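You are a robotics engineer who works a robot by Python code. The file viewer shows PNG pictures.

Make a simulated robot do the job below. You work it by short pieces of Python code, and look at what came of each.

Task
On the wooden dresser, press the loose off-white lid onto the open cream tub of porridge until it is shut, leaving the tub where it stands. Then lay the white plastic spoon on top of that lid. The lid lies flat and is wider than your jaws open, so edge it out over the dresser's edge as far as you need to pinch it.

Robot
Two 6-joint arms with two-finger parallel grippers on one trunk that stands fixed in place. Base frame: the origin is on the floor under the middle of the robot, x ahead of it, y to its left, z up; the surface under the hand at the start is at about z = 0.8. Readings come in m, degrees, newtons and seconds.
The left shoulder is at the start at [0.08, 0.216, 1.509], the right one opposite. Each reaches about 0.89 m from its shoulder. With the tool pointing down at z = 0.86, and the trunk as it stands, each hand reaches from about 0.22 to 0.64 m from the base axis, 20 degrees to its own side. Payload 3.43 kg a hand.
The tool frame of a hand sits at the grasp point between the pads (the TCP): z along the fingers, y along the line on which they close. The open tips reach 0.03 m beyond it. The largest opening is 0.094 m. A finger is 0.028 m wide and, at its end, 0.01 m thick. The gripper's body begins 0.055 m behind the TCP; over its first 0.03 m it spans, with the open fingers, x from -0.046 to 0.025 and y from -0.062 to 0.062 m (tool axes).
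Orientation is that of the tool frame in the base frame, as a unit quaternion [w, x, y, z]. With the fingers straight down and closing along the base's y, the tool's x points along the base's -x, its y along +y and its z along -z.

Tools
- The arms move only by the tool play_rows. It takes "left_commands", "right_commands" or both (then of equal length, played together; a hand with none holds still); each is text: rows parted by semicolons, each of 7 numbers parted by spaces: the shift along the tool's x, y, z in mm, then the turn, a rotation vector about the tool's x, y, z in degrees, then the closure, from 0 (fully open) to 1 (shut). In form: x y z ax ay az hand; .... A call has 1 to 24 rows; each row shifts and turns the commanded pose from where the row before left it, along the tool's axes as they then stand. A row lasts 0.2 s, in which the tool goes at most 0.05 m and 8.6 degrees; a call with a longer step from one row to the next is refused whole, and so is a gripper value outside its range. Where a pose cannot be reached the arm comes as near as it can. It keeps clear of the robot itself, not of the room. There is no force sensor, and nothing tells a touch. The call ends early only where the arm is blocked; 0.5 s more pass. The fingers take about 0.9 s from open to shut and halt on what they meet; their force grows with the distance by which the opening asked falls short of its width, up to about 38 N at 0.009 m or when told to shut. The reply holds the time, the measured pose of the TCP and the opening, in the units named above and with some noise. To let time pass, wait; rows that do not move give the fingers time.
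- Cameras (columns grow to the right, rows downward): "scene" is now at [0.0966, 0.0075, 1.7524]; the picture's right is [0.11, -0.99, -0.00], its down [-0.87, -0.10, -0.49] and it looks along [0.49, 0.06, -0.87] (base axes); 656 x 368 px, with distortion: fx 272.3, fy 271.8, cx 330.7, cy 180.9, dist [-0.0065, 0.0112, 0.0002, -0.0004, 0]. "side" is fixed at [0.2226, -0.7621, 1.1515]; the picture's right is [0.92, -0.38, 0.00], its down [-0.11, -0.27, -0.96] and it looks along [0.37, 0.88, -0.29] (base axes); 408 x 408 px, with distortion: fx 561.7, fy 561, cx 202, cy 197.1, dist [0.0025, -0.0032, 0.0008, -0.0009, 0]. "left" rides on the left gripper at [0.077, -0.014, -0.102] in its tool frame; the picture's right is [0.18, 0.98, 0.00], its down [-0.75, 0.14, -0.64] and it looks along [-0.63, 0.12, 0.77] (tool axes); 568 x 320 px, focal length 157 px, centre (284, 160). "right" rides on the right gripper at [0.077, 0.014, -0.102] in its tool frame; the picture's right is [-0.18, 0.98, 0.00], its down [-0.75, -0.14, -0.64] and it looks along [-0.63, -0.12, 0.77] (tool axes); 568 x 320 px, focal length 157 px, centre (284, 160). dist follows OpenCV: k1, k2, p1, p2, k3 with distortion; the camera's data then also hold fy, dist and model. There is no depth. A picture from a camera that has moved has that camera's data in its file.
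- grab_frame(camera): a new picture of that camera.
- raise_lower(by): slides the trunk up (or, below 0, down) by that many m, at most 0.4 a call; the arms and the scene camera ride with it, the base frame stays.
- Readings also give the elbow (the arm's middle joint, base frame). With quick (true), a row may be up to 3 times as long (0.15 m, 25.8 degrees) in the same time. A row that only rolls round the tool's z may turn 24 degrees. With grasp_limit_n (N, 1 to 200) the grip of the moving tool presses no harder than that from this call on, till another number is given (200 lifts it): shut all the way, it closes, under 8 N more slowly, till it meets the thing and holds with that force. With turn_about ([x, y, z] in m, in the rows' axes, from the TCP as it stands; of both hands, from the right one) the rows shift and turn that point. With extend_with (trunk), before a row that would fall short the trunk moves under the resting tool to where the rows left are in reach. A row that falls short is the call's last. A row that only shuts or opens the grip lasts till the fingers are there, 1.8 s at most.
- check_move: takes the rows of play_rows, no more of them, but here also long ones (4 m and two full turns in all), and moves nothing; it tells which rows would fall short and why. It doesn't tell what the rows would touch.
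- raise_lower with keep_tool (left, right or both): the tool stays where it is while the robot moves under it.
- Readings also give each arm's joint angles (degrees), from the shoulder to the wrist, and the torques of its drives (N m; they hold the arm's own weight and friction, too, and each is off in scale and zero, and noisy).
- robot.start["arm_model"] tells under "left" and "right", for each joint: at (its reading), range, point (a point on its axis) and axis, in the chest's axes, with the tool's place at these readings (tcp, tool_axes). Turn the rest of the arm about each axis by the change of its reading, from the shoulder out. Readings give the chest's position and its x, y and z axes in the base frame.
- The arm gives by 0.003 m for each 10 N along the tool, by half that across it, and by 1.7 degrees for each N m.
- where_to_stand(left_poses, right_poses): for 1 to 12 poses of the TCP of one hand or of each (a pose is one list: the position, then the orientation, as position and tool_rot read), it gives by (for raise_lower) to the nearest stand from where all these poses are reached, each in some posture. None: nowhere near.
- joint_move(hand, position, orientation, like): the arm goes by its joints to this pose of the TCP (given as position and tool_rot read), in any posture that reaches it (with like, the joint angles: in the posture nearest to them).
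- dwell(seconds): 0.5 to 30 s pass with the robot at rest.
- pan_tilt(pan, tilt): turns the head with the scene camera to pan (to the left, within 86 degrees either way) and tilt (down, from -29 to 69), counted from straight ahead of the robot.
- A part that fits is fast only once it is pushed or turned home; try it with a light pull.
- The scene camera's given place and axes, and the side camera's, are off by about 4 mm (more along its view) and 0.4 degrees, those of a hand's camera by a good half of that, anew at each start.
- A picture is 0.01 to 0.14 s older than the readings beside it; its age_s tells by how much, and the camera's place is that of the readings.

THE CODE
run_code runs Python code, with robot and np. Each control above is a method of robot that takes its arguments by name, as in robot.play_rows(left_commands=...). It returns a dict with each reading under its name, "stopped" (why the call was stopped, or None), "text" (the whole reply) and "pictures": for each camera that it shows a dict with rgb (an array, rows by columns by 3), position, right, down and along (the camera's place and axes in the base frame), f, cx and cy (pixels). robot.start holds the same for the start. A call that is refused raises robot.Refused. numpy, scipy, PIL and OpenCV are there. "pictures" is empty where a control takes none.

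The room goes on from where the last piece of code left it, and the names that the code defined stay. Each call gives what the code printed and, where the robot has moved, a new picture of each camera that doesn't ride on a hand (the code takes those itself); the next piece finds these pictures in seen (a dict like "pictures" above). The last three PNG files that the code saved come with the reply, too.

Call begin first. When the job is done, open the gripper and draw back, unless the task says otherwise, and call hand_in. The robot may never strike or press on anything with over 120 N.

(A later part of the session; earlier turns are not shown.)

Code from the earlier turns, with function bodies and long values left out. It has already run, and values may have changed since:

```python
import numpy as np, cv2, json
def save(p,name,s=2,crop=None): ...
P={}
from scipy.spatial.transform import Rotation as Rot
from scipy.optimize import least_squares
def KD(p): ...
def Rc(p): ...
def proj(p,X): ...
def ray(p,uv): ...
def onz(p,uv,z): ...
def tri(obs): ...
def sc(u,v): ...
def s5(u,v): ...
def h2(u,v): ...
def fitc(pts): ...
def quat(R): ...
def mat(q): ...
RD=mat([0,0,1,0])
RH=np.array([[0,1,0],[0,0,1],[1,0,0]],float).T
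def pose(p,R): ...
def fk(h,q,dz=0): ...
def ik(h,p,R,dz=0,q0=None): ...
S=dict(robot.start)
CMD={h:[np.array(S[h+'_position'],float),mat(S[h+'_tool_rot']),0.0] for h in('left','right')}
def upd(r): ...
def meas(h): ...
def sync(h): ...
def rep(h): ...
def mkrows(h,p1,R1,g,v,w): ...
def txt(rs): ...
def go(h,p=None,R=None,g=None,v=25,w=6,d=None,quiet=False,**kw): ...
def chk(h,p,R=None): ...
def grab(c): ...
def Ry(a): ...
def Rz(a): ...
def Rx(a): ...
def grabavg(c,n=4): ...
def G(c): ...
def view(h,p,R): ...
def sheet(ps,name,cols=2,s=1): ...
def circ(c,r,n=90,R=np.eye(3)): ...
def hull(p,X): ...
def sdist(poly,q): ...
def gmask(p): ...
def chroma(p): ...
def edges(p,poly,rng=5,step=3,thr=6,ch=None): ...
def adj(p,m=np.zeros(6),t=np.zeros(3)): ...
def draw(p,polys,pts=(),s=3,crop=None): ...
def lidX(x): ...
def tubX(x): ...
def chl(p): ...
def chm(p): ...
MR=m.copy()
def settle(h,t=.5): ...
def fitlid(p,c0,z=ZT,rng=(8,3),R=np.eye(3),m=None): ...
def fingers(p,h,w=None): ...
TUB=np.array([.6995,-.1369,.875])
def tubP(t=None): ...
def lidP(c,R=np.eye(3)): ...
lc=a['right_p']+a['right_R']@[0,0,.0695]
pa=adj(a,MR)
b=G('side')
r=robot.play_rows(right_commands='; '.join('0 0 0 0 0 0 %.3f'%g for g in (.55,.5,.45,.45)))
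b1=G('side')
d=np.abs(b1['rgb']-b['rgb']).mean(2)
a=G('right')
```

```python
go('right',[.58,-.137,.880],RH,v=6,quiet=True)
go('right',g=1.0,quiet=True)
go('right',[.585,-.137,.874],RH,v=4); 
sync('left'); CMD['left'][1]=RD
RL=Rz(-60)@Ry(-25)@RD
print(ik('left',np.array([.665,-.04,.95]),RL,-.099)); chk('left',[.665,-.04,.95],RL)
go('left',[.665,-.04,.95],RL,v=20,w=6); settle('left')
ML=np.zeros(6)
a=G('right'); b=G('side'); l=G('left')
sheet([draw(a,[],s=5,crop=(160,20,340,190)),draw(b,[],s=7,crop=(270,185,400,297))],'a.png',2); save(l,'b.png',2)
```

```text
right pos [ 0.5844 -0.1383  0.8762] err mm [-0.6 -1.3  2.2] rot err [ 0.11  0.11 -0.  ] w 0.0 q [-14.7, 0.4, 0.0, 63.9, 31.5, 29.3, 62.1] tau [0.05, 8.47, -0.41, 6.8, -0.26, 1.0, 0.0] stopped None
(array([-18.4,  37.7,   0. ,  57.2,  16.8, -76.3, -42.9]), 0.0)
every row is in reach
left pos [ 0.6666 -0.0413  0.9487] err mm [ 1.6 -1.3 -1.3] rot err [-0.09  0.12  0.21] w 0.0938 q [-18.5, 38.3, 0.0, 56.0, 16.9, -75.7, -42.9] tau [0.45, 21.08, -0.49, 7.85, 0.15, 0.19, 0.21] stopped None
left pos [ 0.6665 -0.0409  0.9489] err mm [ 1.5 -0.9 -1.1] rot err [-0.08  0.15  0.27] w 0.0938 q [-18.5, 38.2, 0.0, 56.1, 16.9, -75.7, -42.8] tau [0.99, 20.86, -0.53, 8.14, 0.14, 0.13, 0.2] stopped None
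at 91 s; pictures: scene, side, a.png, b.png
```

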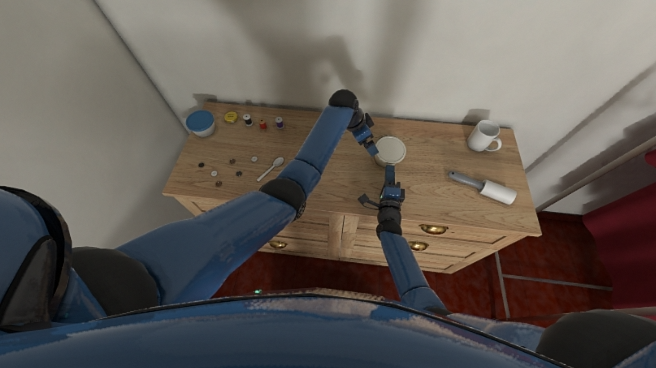

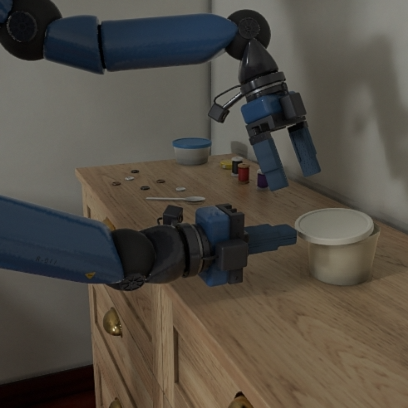

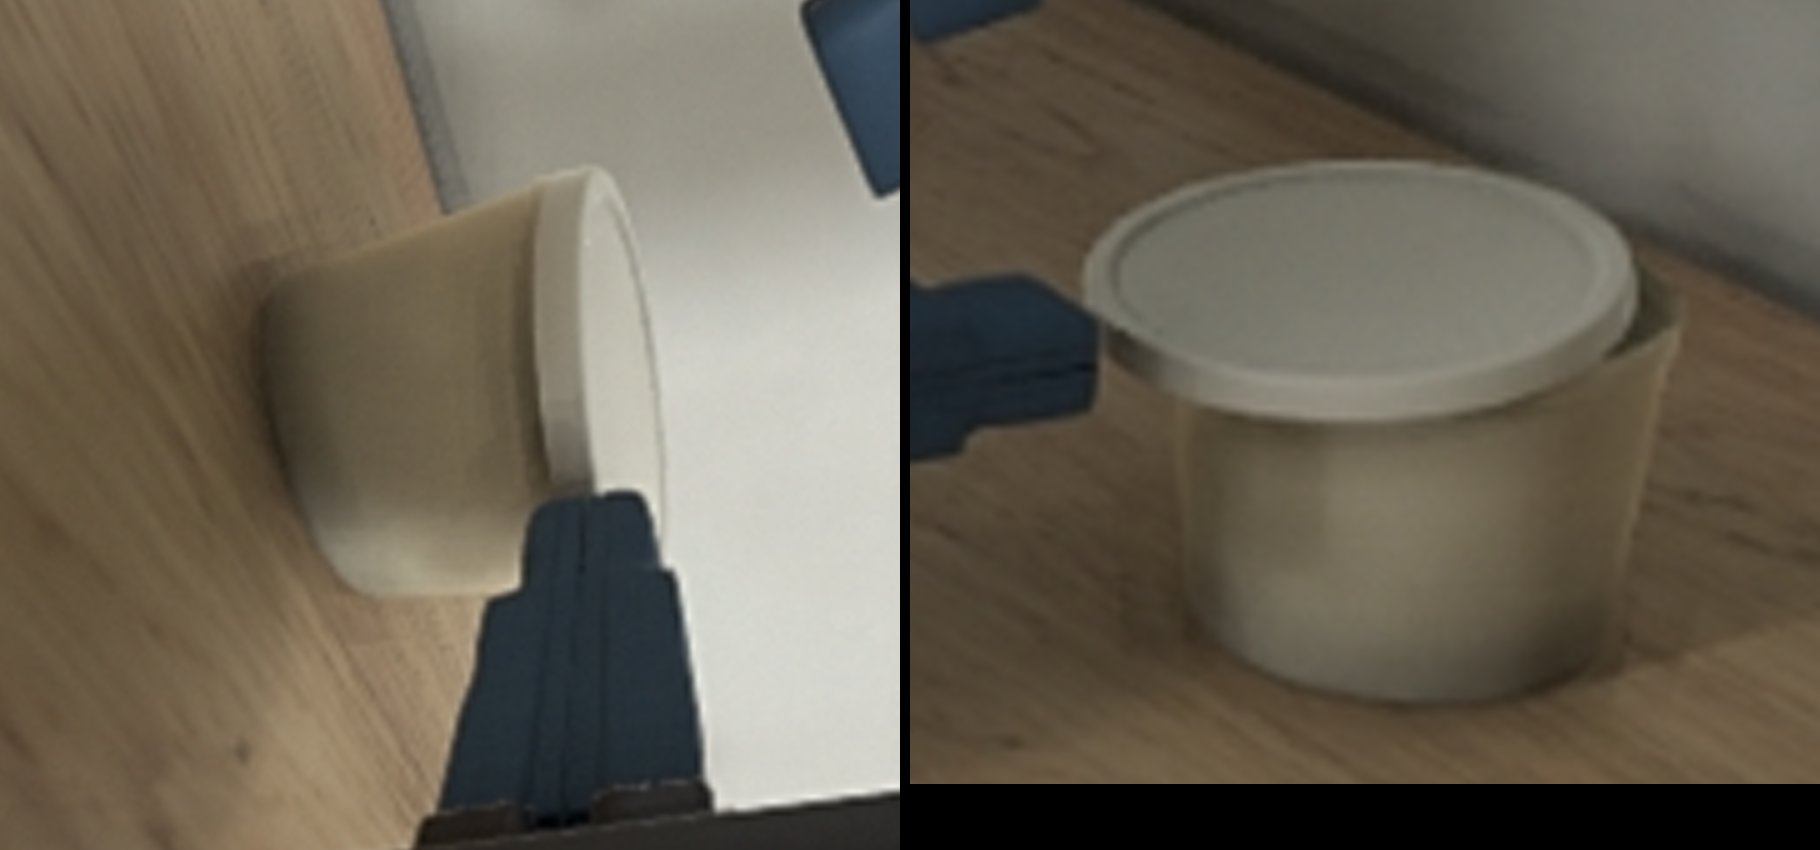

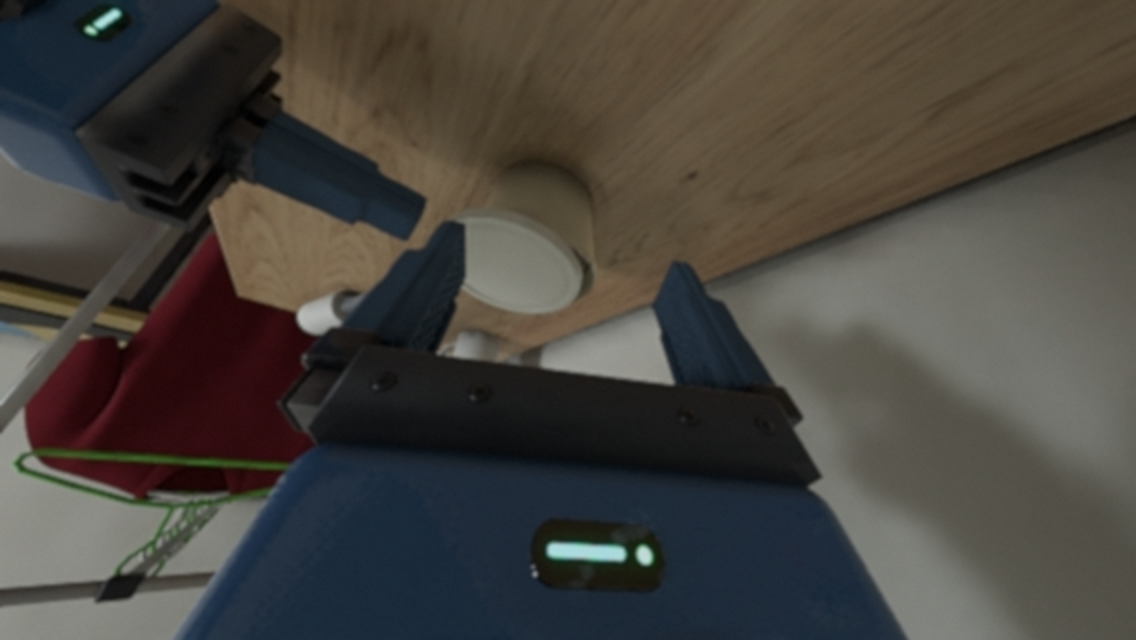

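```python
RL=Rz(-50)@Ry(-40)@RD
print(ik('left',np.array([.69,-.12,.95]),RL,-.099))
go('left',[.69,-.12,.95],RL,v=15,w=5)
b0=G('side')
go('right',[.607,-.137,.8745],RH,v=2); settle('right')
a=G('right'); b=G('side'); l=G('left')
def show(a,b,l,name='a.png'):
    sheet([draw(a,[],s=4,crop=(170,20,330,190)),draw(b,[],s=6,crop=(285,185,392,297)),draw(l,[],s=4,crop=(200,0,360,170))],name,3)
show(a,b,l)
```

```text
(array([-24.1,  39.3,   0. ,  49.1,  20.6, -53.2, -33.1]), 0.0)
left pos [ 0.6906 -0.1206  0.95  ] err mm [ 0.6 -0.6  0. ] rot err [0.02 0.   0.15] w 0.0938 q [-24.2, 39.5, 0.0, 48.8, 20.3, -53.0, -32.9] tau [0.8, 21.83, 0.04, 8.33, 0.17, 0.4, 0.08] stopped None
right pos [ 0.6075 -0.1367  0.874 ] err mm [ 0.5  0.3 -0.5] rot err [ 0.11  0.11 -0.  ] w 0.0 q [-14.0, 4.4, 0.0, 58.8, 29.2, 29.8, 64.3] tau [0.2, 10.26, -0.37, 6.63, -0.26, 1.05, 0.01] stopped None
right pos [ 0.6075 -0.1367  0.874 ] err mm [ 0.5  0.3 -0.5] rot err [ 0.11  0.11 -0.  ] w 0.0 q [-14.0, 4.4, 0.0, 58.8, 29.2, 29.8, 64.3] tau [-0.1, 9.84, -0.47, 6.65, -0.25, 1.03, -0.03] stopped None
at 96 s; pictures: scene, side, a.png
```

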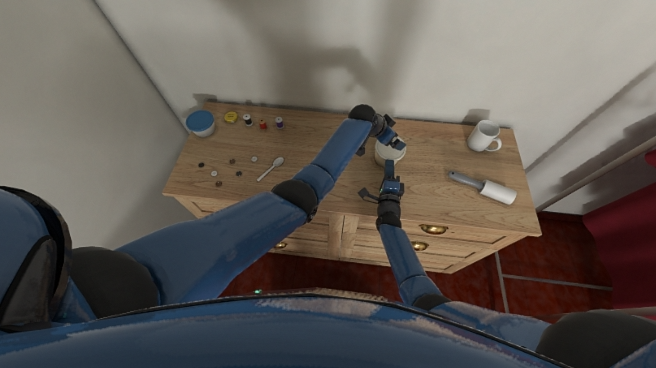

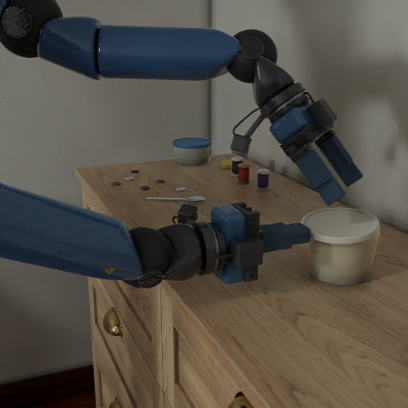

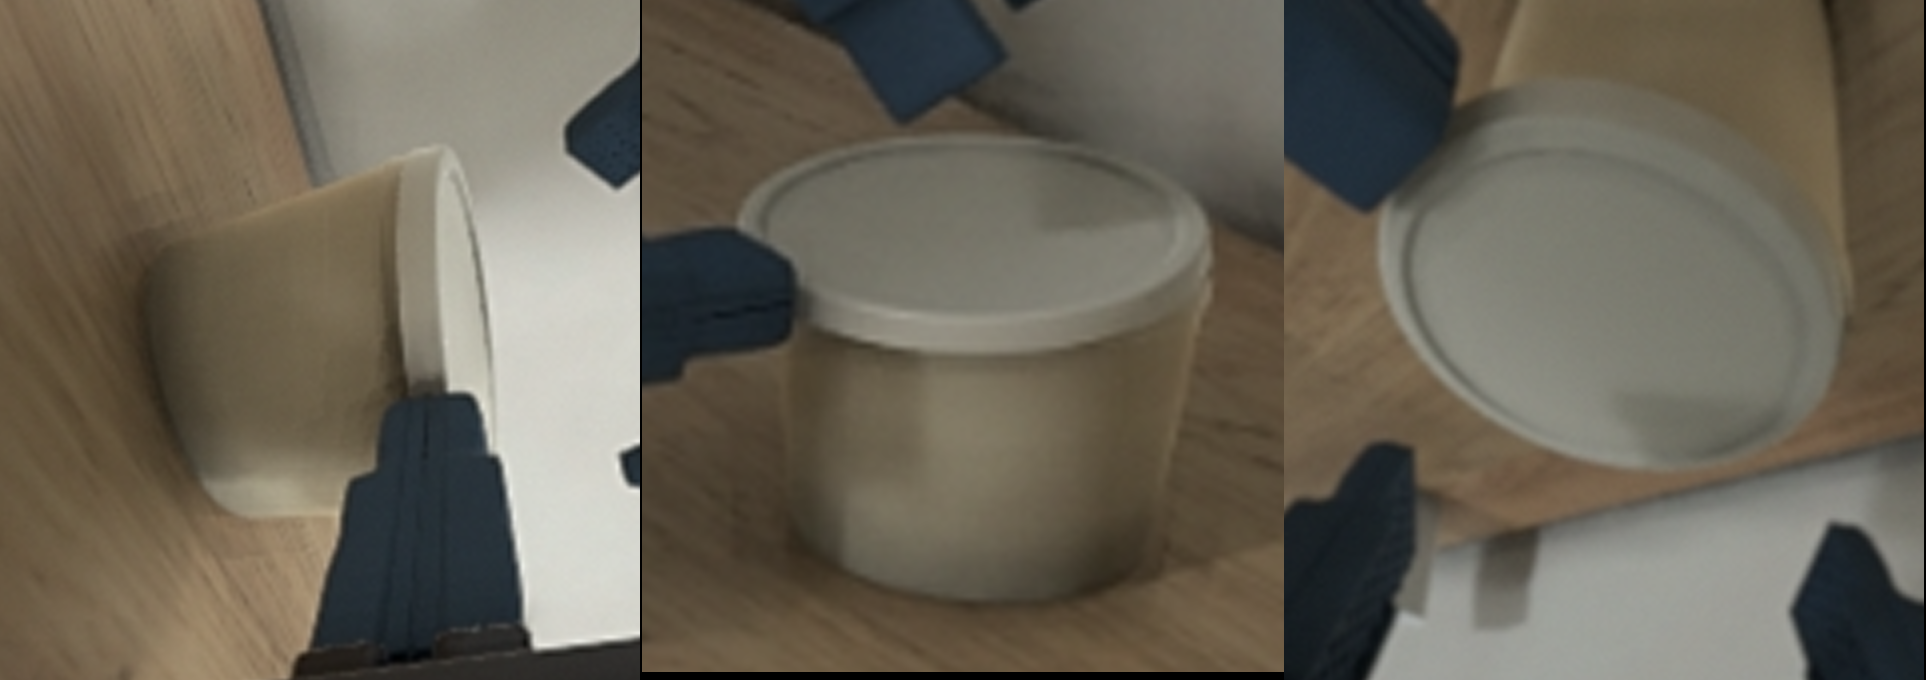

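```python
def tubshift(b,ref=P['side']):
    out=[]
    def ch(p):
        im=np.asarray(p['rgb'],np.float32); return cv2.GaussianBlur(im[...,1]/(im[...,0]+3),(0,0),.8)
    A,B=ch(ref),ch(b)
    Wm=np.eye(2,3,dtype=np.float32)
    _,Wm=cv2.findTransformECC(A[256:292,300:385].copy(),B[256:292,300:385].copy(),Wm,cv2.MOTION_TRANSLATION,(3,100,1e-5),None,1)
    return np.round(Wm[:,2],2)
print(tubshift(b0),tubshift(b))
go('right',[.6105,-.137,.8745],RH,v=1); settle('right')
a=G('right'); b=G('side'); l=G('left'); print(tubshift(b)); show(a,b,l)
```

```text
[2.15 0.7 ] [2.08 0.65]
right pos [ 0.6109 -0.1369  0.8758] err mm [0.4 0.1 1.3] rot err [ 0.11  0.11 -0.  ] w 0.0 q [-13.7, 5.0, 0.0, 58.4, 28.7, 29.6, 64.7] tau [0.14, 10.56, -0.41, 6.81, -0.33, 0.96, 0.04] stopped None
right pos [ 0.6109 -0.137   0.8758] err mm [0.4 0.  1.3] rot err [ 0.11  0.11 -0.  ] w 0.0 q [-13.6, 4.9, 0.0, 58.4, 28.7, 29.6, 64.7] tau [-0.16, 9.81, -0.62, 6.66, -0.28, 1.06, -0.02] stopped None
[2.57 0.69]
at 98 s; pictures: scene, side, a.png
```

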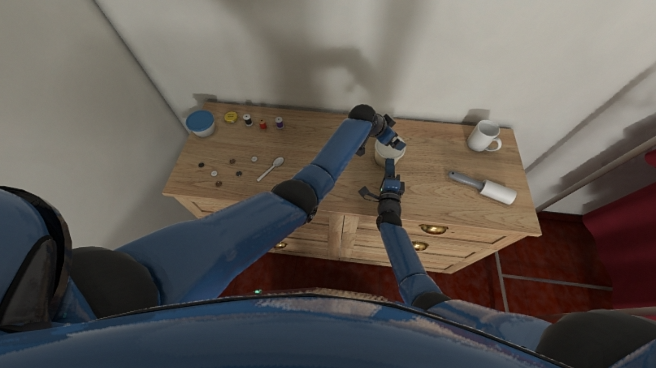

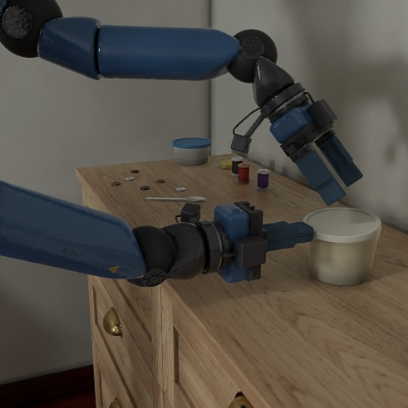

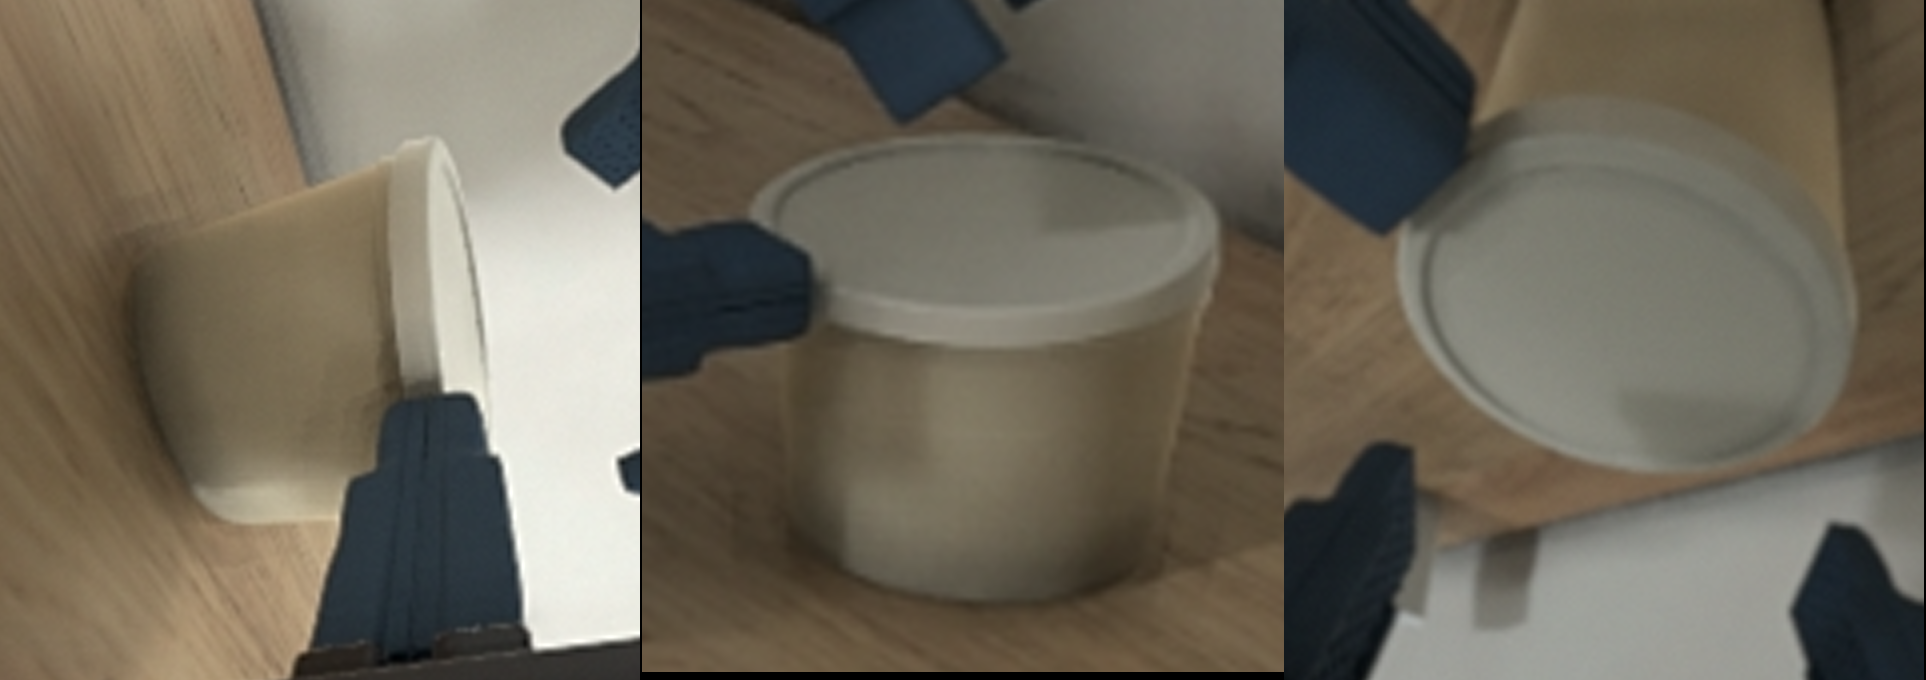

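```python
bp,lp=b,l
go('right',[.613,-.137,.8745],RH,v=1); settle('right')
a=G('right'); b=G('side'); l=G('left'); print(tubshift(b,bp)); show(a,b,l)
```

```text
right pos [ 0.6122 -0.1364  0.8736] err mm [-0.8  0.6 -0.9] rot err [ 0.23  0.11 -0.11] w 0.0 q [-13.6, 5.4, 0.0, 57.6, 28.4, 29.8, 65.0] tau [0.24, 10.56, -0.51, 6.54, -0.29, 1.08, 0.02] stopped None
right pos [ 0.6121 -0.1365  0.8736] err mm [-0.9  0.5 -0.9] rot err [ 0.11  0.11 -0.  ] w 0.0 q [-13.6, 5.4, 0.0, 57.7, 28.4, 29.8, 65.0] tau [-0.25, 10.03, -0.58, 6.9, -0.24, 1.04, -0.01] stopped None
[0.25 0.08]
at 99 s; pictures: scene, side, a.png
```

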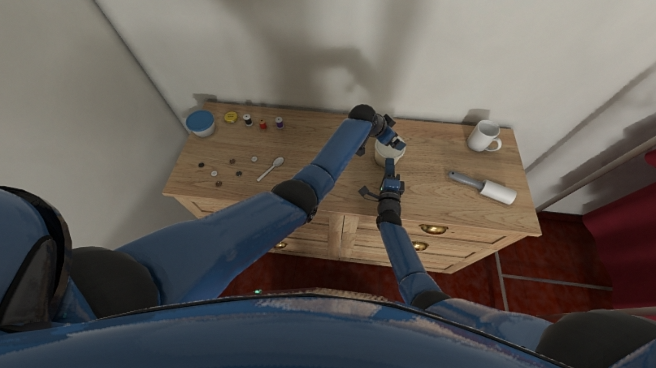

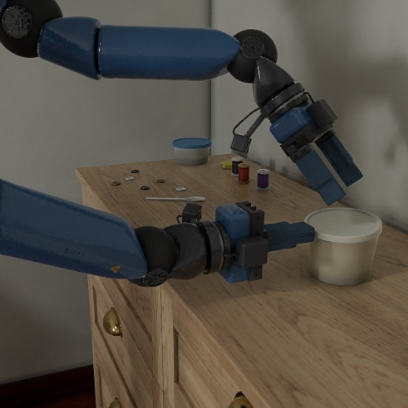

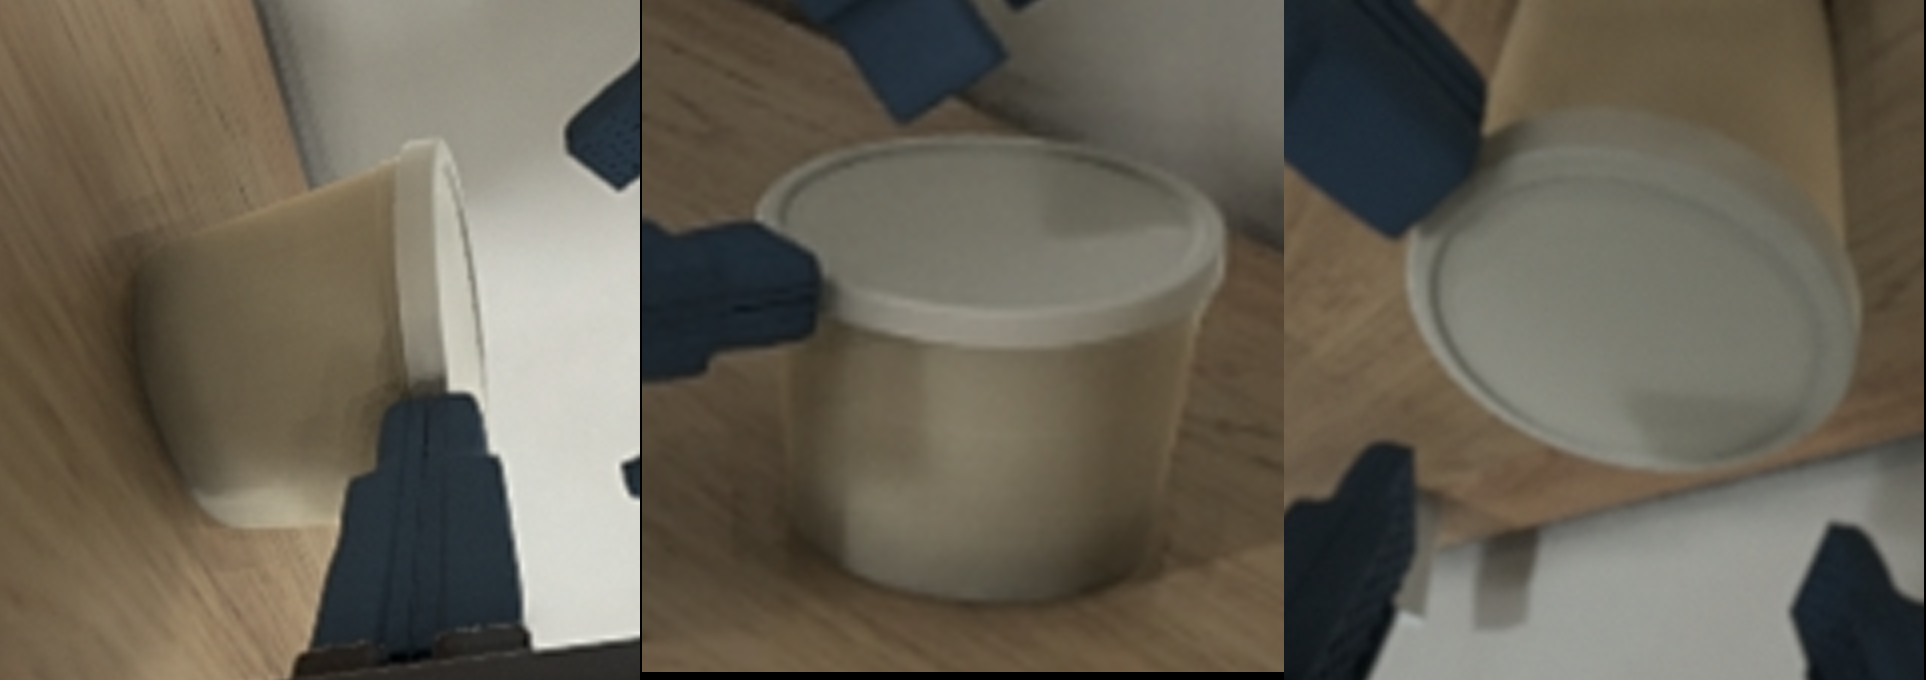

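```python
bp,lp=b,l
go('right',[.6148,-.137,.8745],RH,v=1); settle('right')
a=G('right'); b=G('side'); l=G('left'); print(tubshift(b,bp)); show(a,b,l)
def chs(p):
    im=p['rgb'].astype(float); return 3*(im[...,2]-.55*im[...,0])
ps=dict(P['side']); ps['rgb']=np.asarray(ps['rgb'],float)
def gmask(p):
    im=p['rgb'].astype(float); m=((im[...,2]>im[...,0]+8)|(im.max(2)<25)).astype(np.uint8)
    return cv2.dilate(m,np.ones((5,5),np.uint8))>0
def chg(p):
    im=p['rgb'].astype(float); return 4*(im[...,1]-.78*im[...,0])
e=edges(ps,hull(ps,tubP()),3,step=2,ch=chg(ps),thr=3)
s=least_squares(lambda m:np.r_[np.arcsinh(2*sdist(hull(adj(ps,m),tubP()),e)),m[:3]/.004,m[3:]/.007],np.zeros(6),x_scale=.001); MS=s.x; print(MS)
q=adj(b,MS)
sheet([draw(adj(ps,MS),[hull(adj(ps,MS),tubP())],e,7,(285,185,392,297)),draw(q,[hull(q,tubP()),hull(q,lidP(TUB+[0,0,-.0005]))],[],7,(285,185,392,297))],'b.png',2)
```

```text
right pos [ 0.6145 -0.1364  0.8754] err mm [-0.3  0.6  0.9] rot err [ 0.11  0.11 -0.  ] w 0.0 q [-13.6, 5.7, 0.0, 57.3, 28.3, 29.8, 65.1] tau [-0.07, 10.66, -0.44, 6.96, -0.18, 0.99, -0.04] stopped None
right pos [ 0.6145 -0.1364  0.8755] err mm [-0.3  0.6  1. ] rot err [ 0.11  0.11 -0.  ] w 0.0 q [-13.6, 5.7, 0.0, 57.3, 28.3, 29.8, 65.1] tau [-0.19, 10.41, -0.51, 6.73, -0.26, 1.07, -0.01] stopped None
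[0.06 0.28]
[0.0002 0.0015 0.0034 0.0001 0.0002 0.003 ]
at 101 s; pictures: scene, side, a.png, b.png
```

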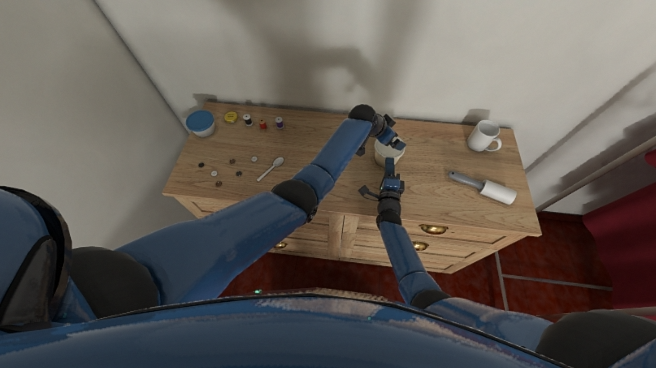

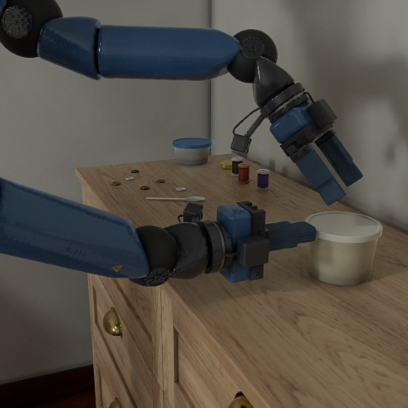

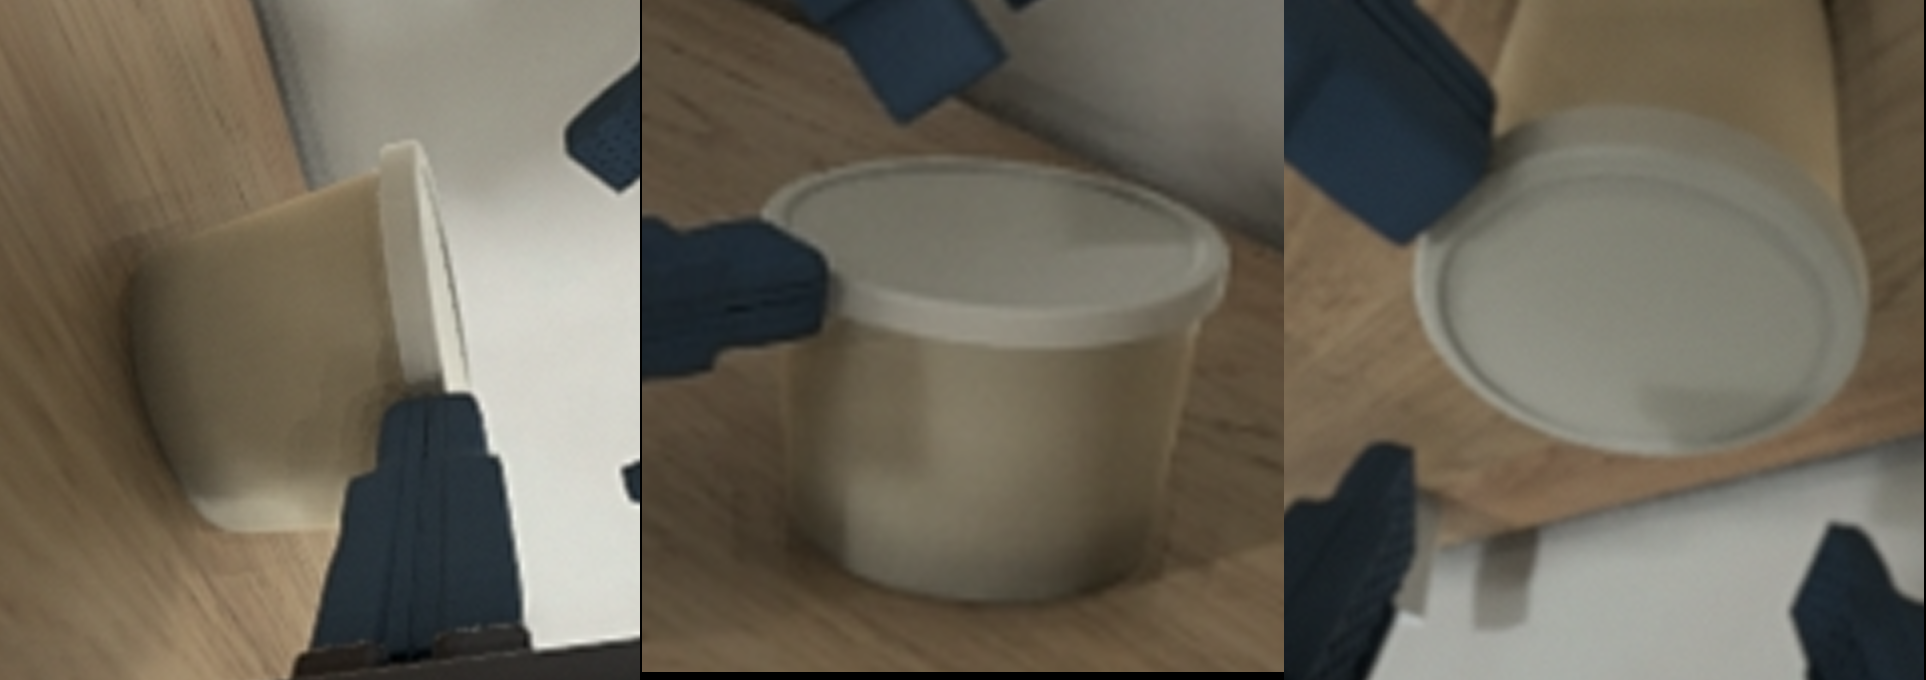

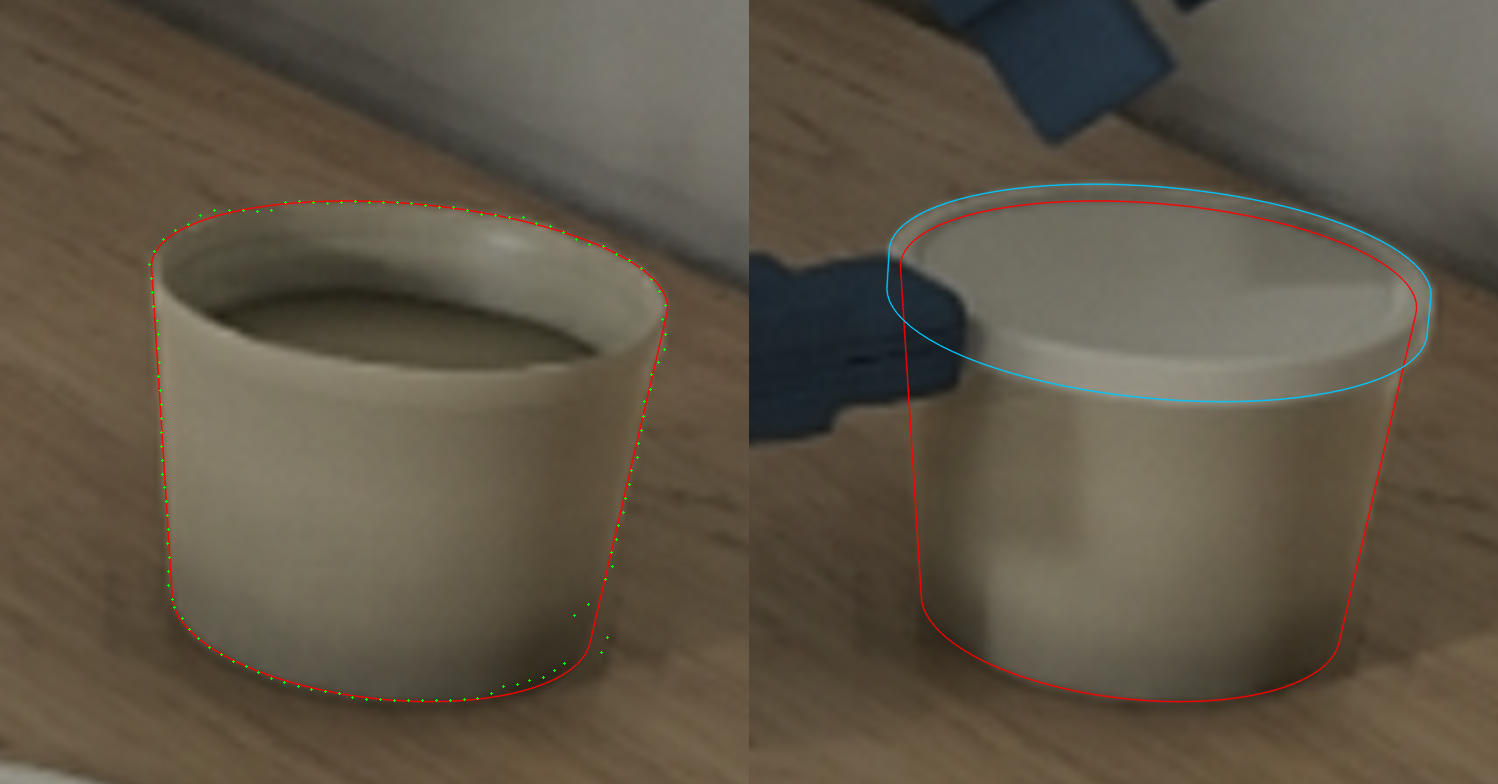

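```python
go('right',[.595,-.137,.876],RH,v=3,quiet=True)
go('right',[.55,-.16,.90],RH,v=12,quiet=True)
go('left',[.63,.05,1.0],Rz(-40)@Ry(-25)@RD,v=20,quiet=True)
go('left',[.60,.20,.99],Ry(-15)@RD,v=20)
go('right',[.45,-.2204,.94],RH,v=15)
q0=np.array(S['right_joint angles']); tgt=np.array([.48,-.2204,.99]); Rt=Ry(-55)@RD
q1,e=ik('right',tgt,Rt,-.099,[1,-19,0,125,1,-51,-1]); print(q1,e,min(fk('right',q0+(q1-q0)*t,-.099)[0][2] for t in np.linspace(0,1,11)))
r=robot.joint_move(hand='right',position=tgt.tolist(),orientation=quat(Rt),like=q1.tolist()); upd(r); CMD['right'][0]=tgt;CMD['right'][1]=Rt; rep('right')
def Gavg(c,n=5):
    ps=[]
    for i in range(n):
        upd(robot.dwell(seconds=.5)); ps.append(G(c))
    p=ps[-1]; p['rgb']=np.mean([q['rgb'] for q in ps],0); return p
B0=Gavg('side',3)
q=adj(B0,MS); sheet([draw(q,[],[],7,(285,185,392,297)),draw(q,[hull(q,tubP()),hull(q,lidP(TUB+[0,0,-.0005]))],[],7,(285,185,392,297))],'b.png',2)
```

```text
left pos [0.602  0.2013 0.9911] err mm [2.  1.3 1.1] rot err [ 0.13  0.07 -0.1 ] w 0.0938 q [-1.9, 21.2, 0.0, 94.4, -0.6, -100.7, 1.5] tau [1.02, 17.11, -0.65, 6.99, -0.28, -0.06, 0.07] stopped None
right pos [ 0.4509 -0.2198  0.9393] err mm [ 0.9  0.6 -0.7] rot err [0.23 0.23 0.  ] w 0.0 q [1.3, -26.3, 0.0, 99.4, -4.4, 16.6, 94.3] tau [-0.29, 0.71, -0.47, 7.5, 0.09, 1.24, -0.05] stopped None
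[  1.1 -19.1   0.  125.2   1.1 -51.1  -1.3] 0.0 0.9396771322331499
right pos [ 0.4798 -0.22    0.9901] err mm [-0.2  0.4  0.1] rot err [0.05 0.08 0.15] w 0.0 q [1.3, -19.0, 0.0, 125.1, 1.6, -51.1, -1.8] tau [0.28, 2.82, -0.29, 7.47, 0.1, 1.03, -0.06] stopped None
at 115 s; pictures: scene, side, b.png
```

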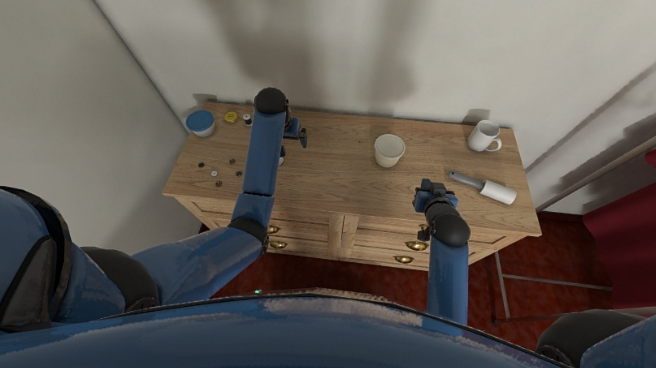

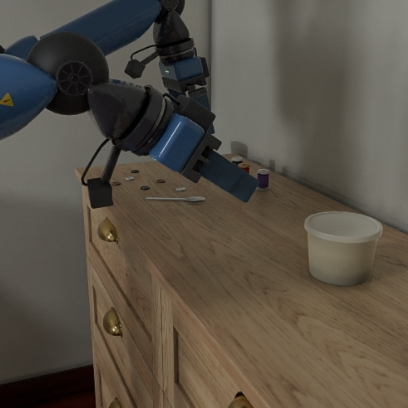

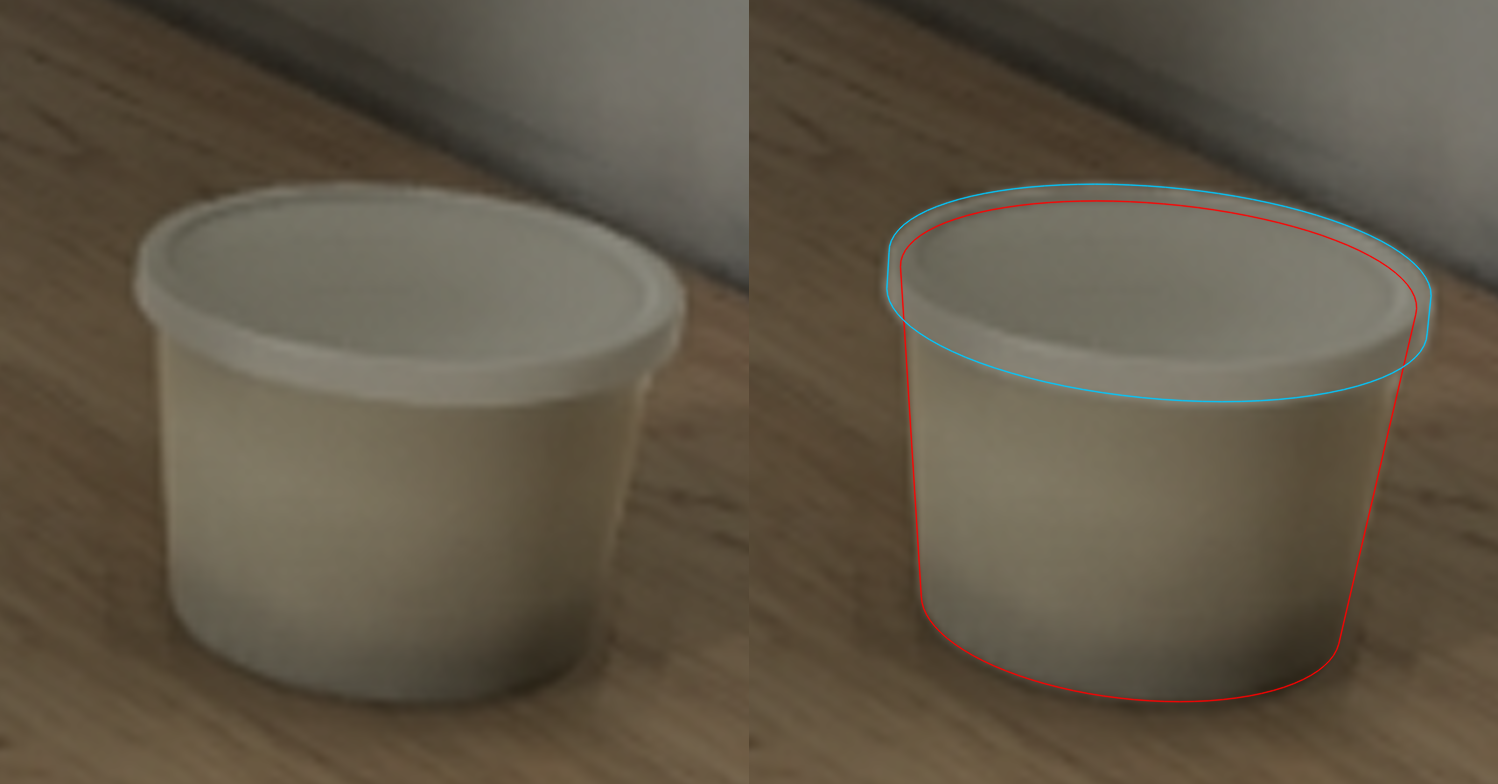

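```python
go('right',[.60,-.18,1.02],Ry(-25)@RD,v=20,quiet=True)
z0=S['chest position'][2]
r=robot.raise_lower(by=-0.07); upd(r); DZ=S['chest position'][2]-1.5086; print(DZ)
for h in CMD: CMD[h][0][2]+=S['chest position'][2]-z0
rep('left');rep('right')
chk('right',[.6995,-.137,.93],RD)
go('right',[.68,-.145,.945],RD,v=15,w=4,quiet=True)
go('right',[.6995,-.137,.918],RD,v=6); settle('right')
a=G('right'); b=G('side')
sheet([draw(a,[],s=4,crop=(170,0,400,190)),draw(b,[],s=6,crop=(285,170,392,297))],'a.png',2)
```

```text
-0.17009999999999992
left pos [0.6023 0.1991 0.9207] err mm [ 2.3 -0.9  2.1] rot err [ 0.13  0.07 -0.1 ] w 0.0938 q [-1.9, 21.5, 0.0, 94.4, -0.6, -101.0, 1.5] tau [0.68, 15.7, -0.27, 7.08, -0.22, 0.19, 0.16] stopped None
right pos [ 0.6008 -0.1818  0.9511] err mm [ 0.8 -1.8  2.5] rot err [0.   0.18 0.  ] w 0.0 q [-4.4, 17.5, 0.0, 103.9, -1.9, -96.5, 3.8] tau [0.1, 14.13, -0.44, 6.78, -0.02, 0.58, -0.03] stopped None
every row is in reach
right pos [ 0.6991 -0.1396  0.9206] err mm [-0.4 -2.6  2.6] rot err [-0.11 -0.11 -0.11] w 0.0 q [-7.1, 50.3, 0.0, 44.5, -0.1, -94.7, 7.2] tau [-0.2, 21.96, -0.38, 7.02, -0.05, -0.09, -0.01] stopped None
right pos [ 0.6988 -0.1398  0.9201] err mm [-0.7 -2.8  2.1] rot err [-0.11 -0.11 -0.11] w 0.0 q [-7.1, 50.3, 0.0, 44.5, -0.1, -94.7, 7.2] tau [-0.16, 22.86, -0.41, 6.78, 0.03, 0.06, -0.02] stopped None
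at 122 s; pictures: scene, side, a.png
```

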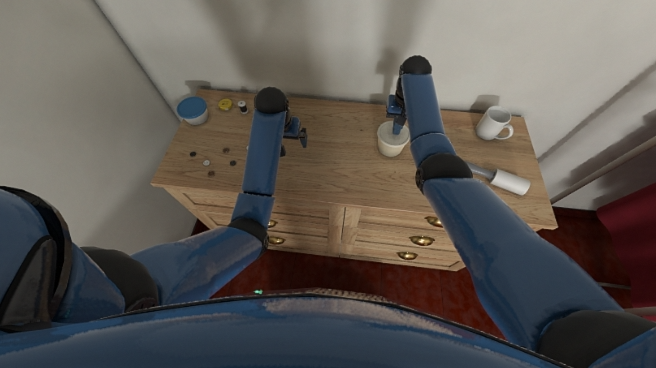

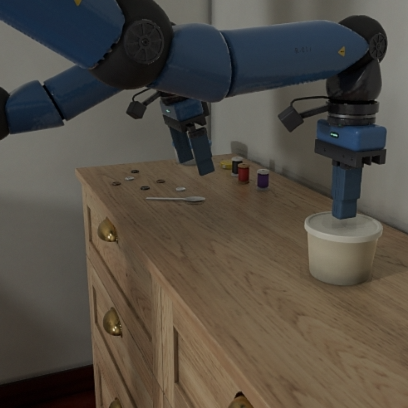

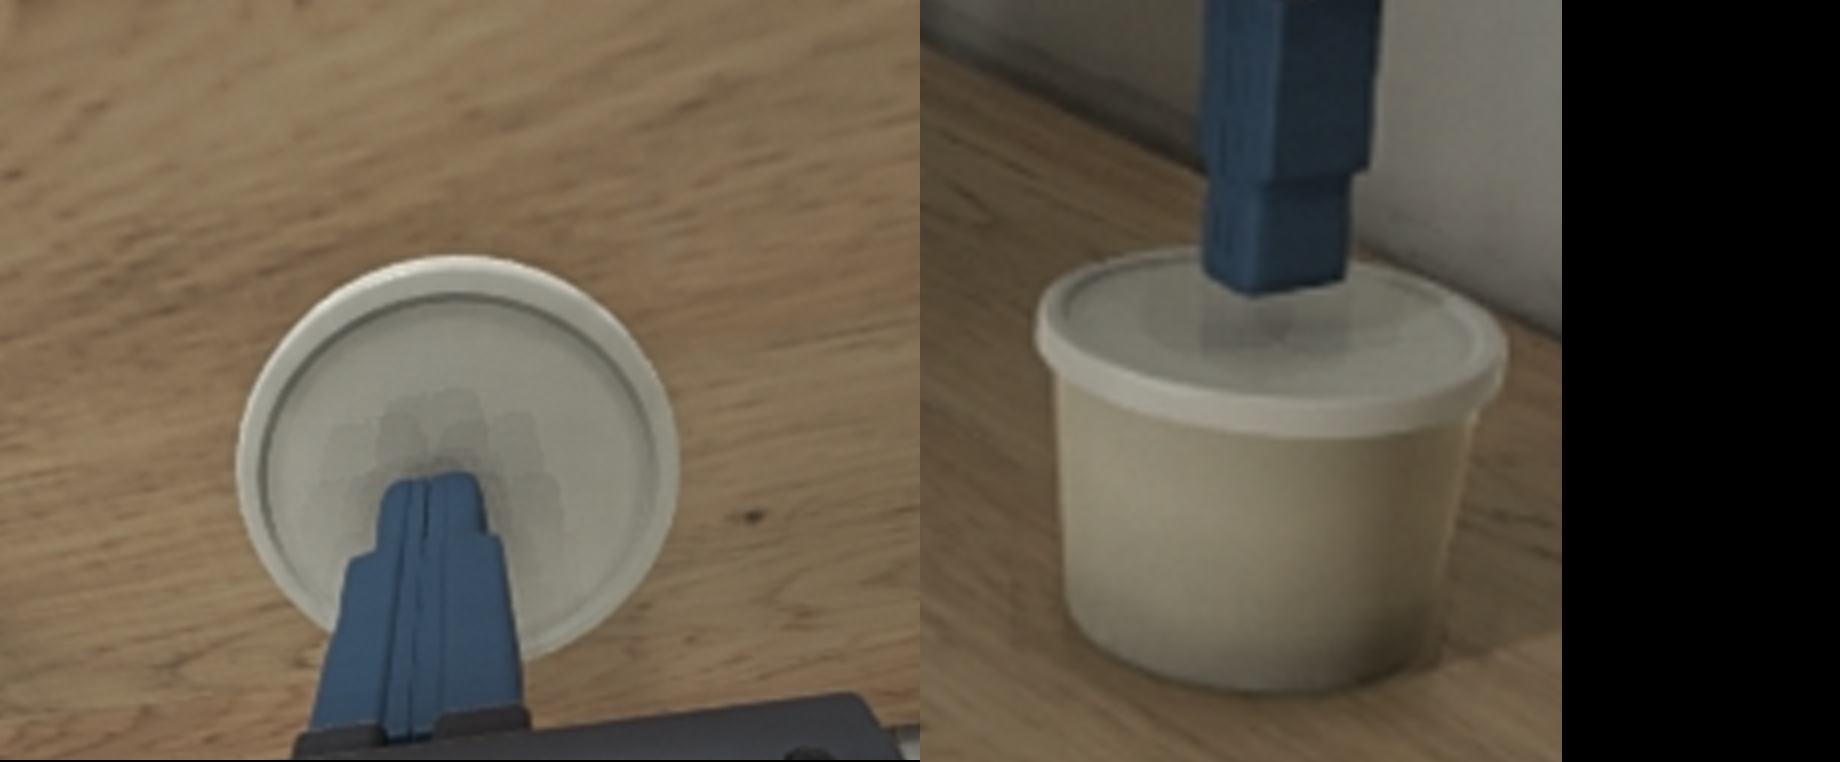

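```python
CMD['right'][0]+=[-.0005,-.002,.0018]
go('right',[.6995,-.1355,.914],RD,v=3)
def tau(h,n=3):
    T=[]
    for i in range(n): upd(robot.dwell(seconds=.5)); T.append(S[h+'_joint torques'])
    return np.mean(T,0)
t0=tau('right',4); print(t0)
def lidv(b):
    im=b['rgb']; r=(im[...,2]+3)/(im[...,0]+3); r=r; out=[]
    for (u0,u1,v0,v1,sg) in [(340,356,238,248,-1),(318,326,207,219,1)]:
        pr=r[v0:v1,u0:u1].mean(1); xs=np.arange(0,len(pr)-1,.02); f=np.interp(xs,np.arange(len(pr)),pr); mid=(pr[:2].mean()+pr[-2:].mean())/2
        out.append(round(v0+xs[np.argmax(sg*(f-mid)>0)],2))
    return out
print('ref',lidv(B0),lidv(G('side')))
LOG=[]
def press(z):
    ok=go('right',[.6995,-.1355,z],RD,v=1.5,quiet=True); t=tau('right',2)-t0; b=G('side'); p=meas('right')[0]
    print('cmd',z,'meas',p,'F sh %.1f el %.1f'%(-t[1]/.62,-t[3]/.32),'lid',lidv(b),'rot',np.round(np.degrees(Rot.from_matrix(meas('right')[1]@RD.T).as_rotvec()),1)); LOG.append(b); return ok,-t[1]/.62
for z in (.910,.907,.904,.901):
    ok,F=press(z)
    if not ok or F>25: break
a=G('right'); b=G('side')
sheet([draw(a,[],s=4,crop=(170,0,400,190)),draw(b,[],s=6,crop=(285,170,392,297))],'a.png',2)
```

```text
right pos [ 0.6987 -0.1363  0.9138] err mm [-0.8 -0.8 -0.2] rot err [-0.11 -0.11 -0.11] w 0.0 q [-7.4, 50.7, 0.0, 42.6, -0.1, -93.2, 7.5] tau [-0.19, 22.17, -0.43, 7.1, -0.06, -0.01, 0.0] stopped None
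[-0.1475 22.6875 -0.43    6.85   -0.0125  0.0025 -0.0225]
ref [np.float64(242.46), np.float64(211.44)] [np.float64(242.46), np.float64(211.5)]
cmd 0.91 meas [ 0.6995 -0.1358  0.91  ] F sh 0.1 el 0.0 lid [np.float64(242.46), np.float64(211.56)] rot [-0.1 -0.1 -0.1]
cmd 0.907 meas [ 0.6992 -0.1362  0.9087] F sh 2.5 el 2.5 lid [np.float64(242.46), np.float64(211.56)] rot [-0.1 -0.1 -0.1]
cmd 0.904 meas [ 0.6993 -0.1362  0.9086] F sh 6.7 el 6.5 lid [np.float64(242.5), np.float64(211.52)] rot [-0.1 -0.2 -0.1]
cmd 0.901 meas [ 0.6994 -0.1363  0.9085] F sh 10.3 el 9.5 lid [np.float64(242.56), np.float64(211.58)] rot [ 0.  -0.2 -0.1]
at 132 s; pictures: scene, side, a.png
```

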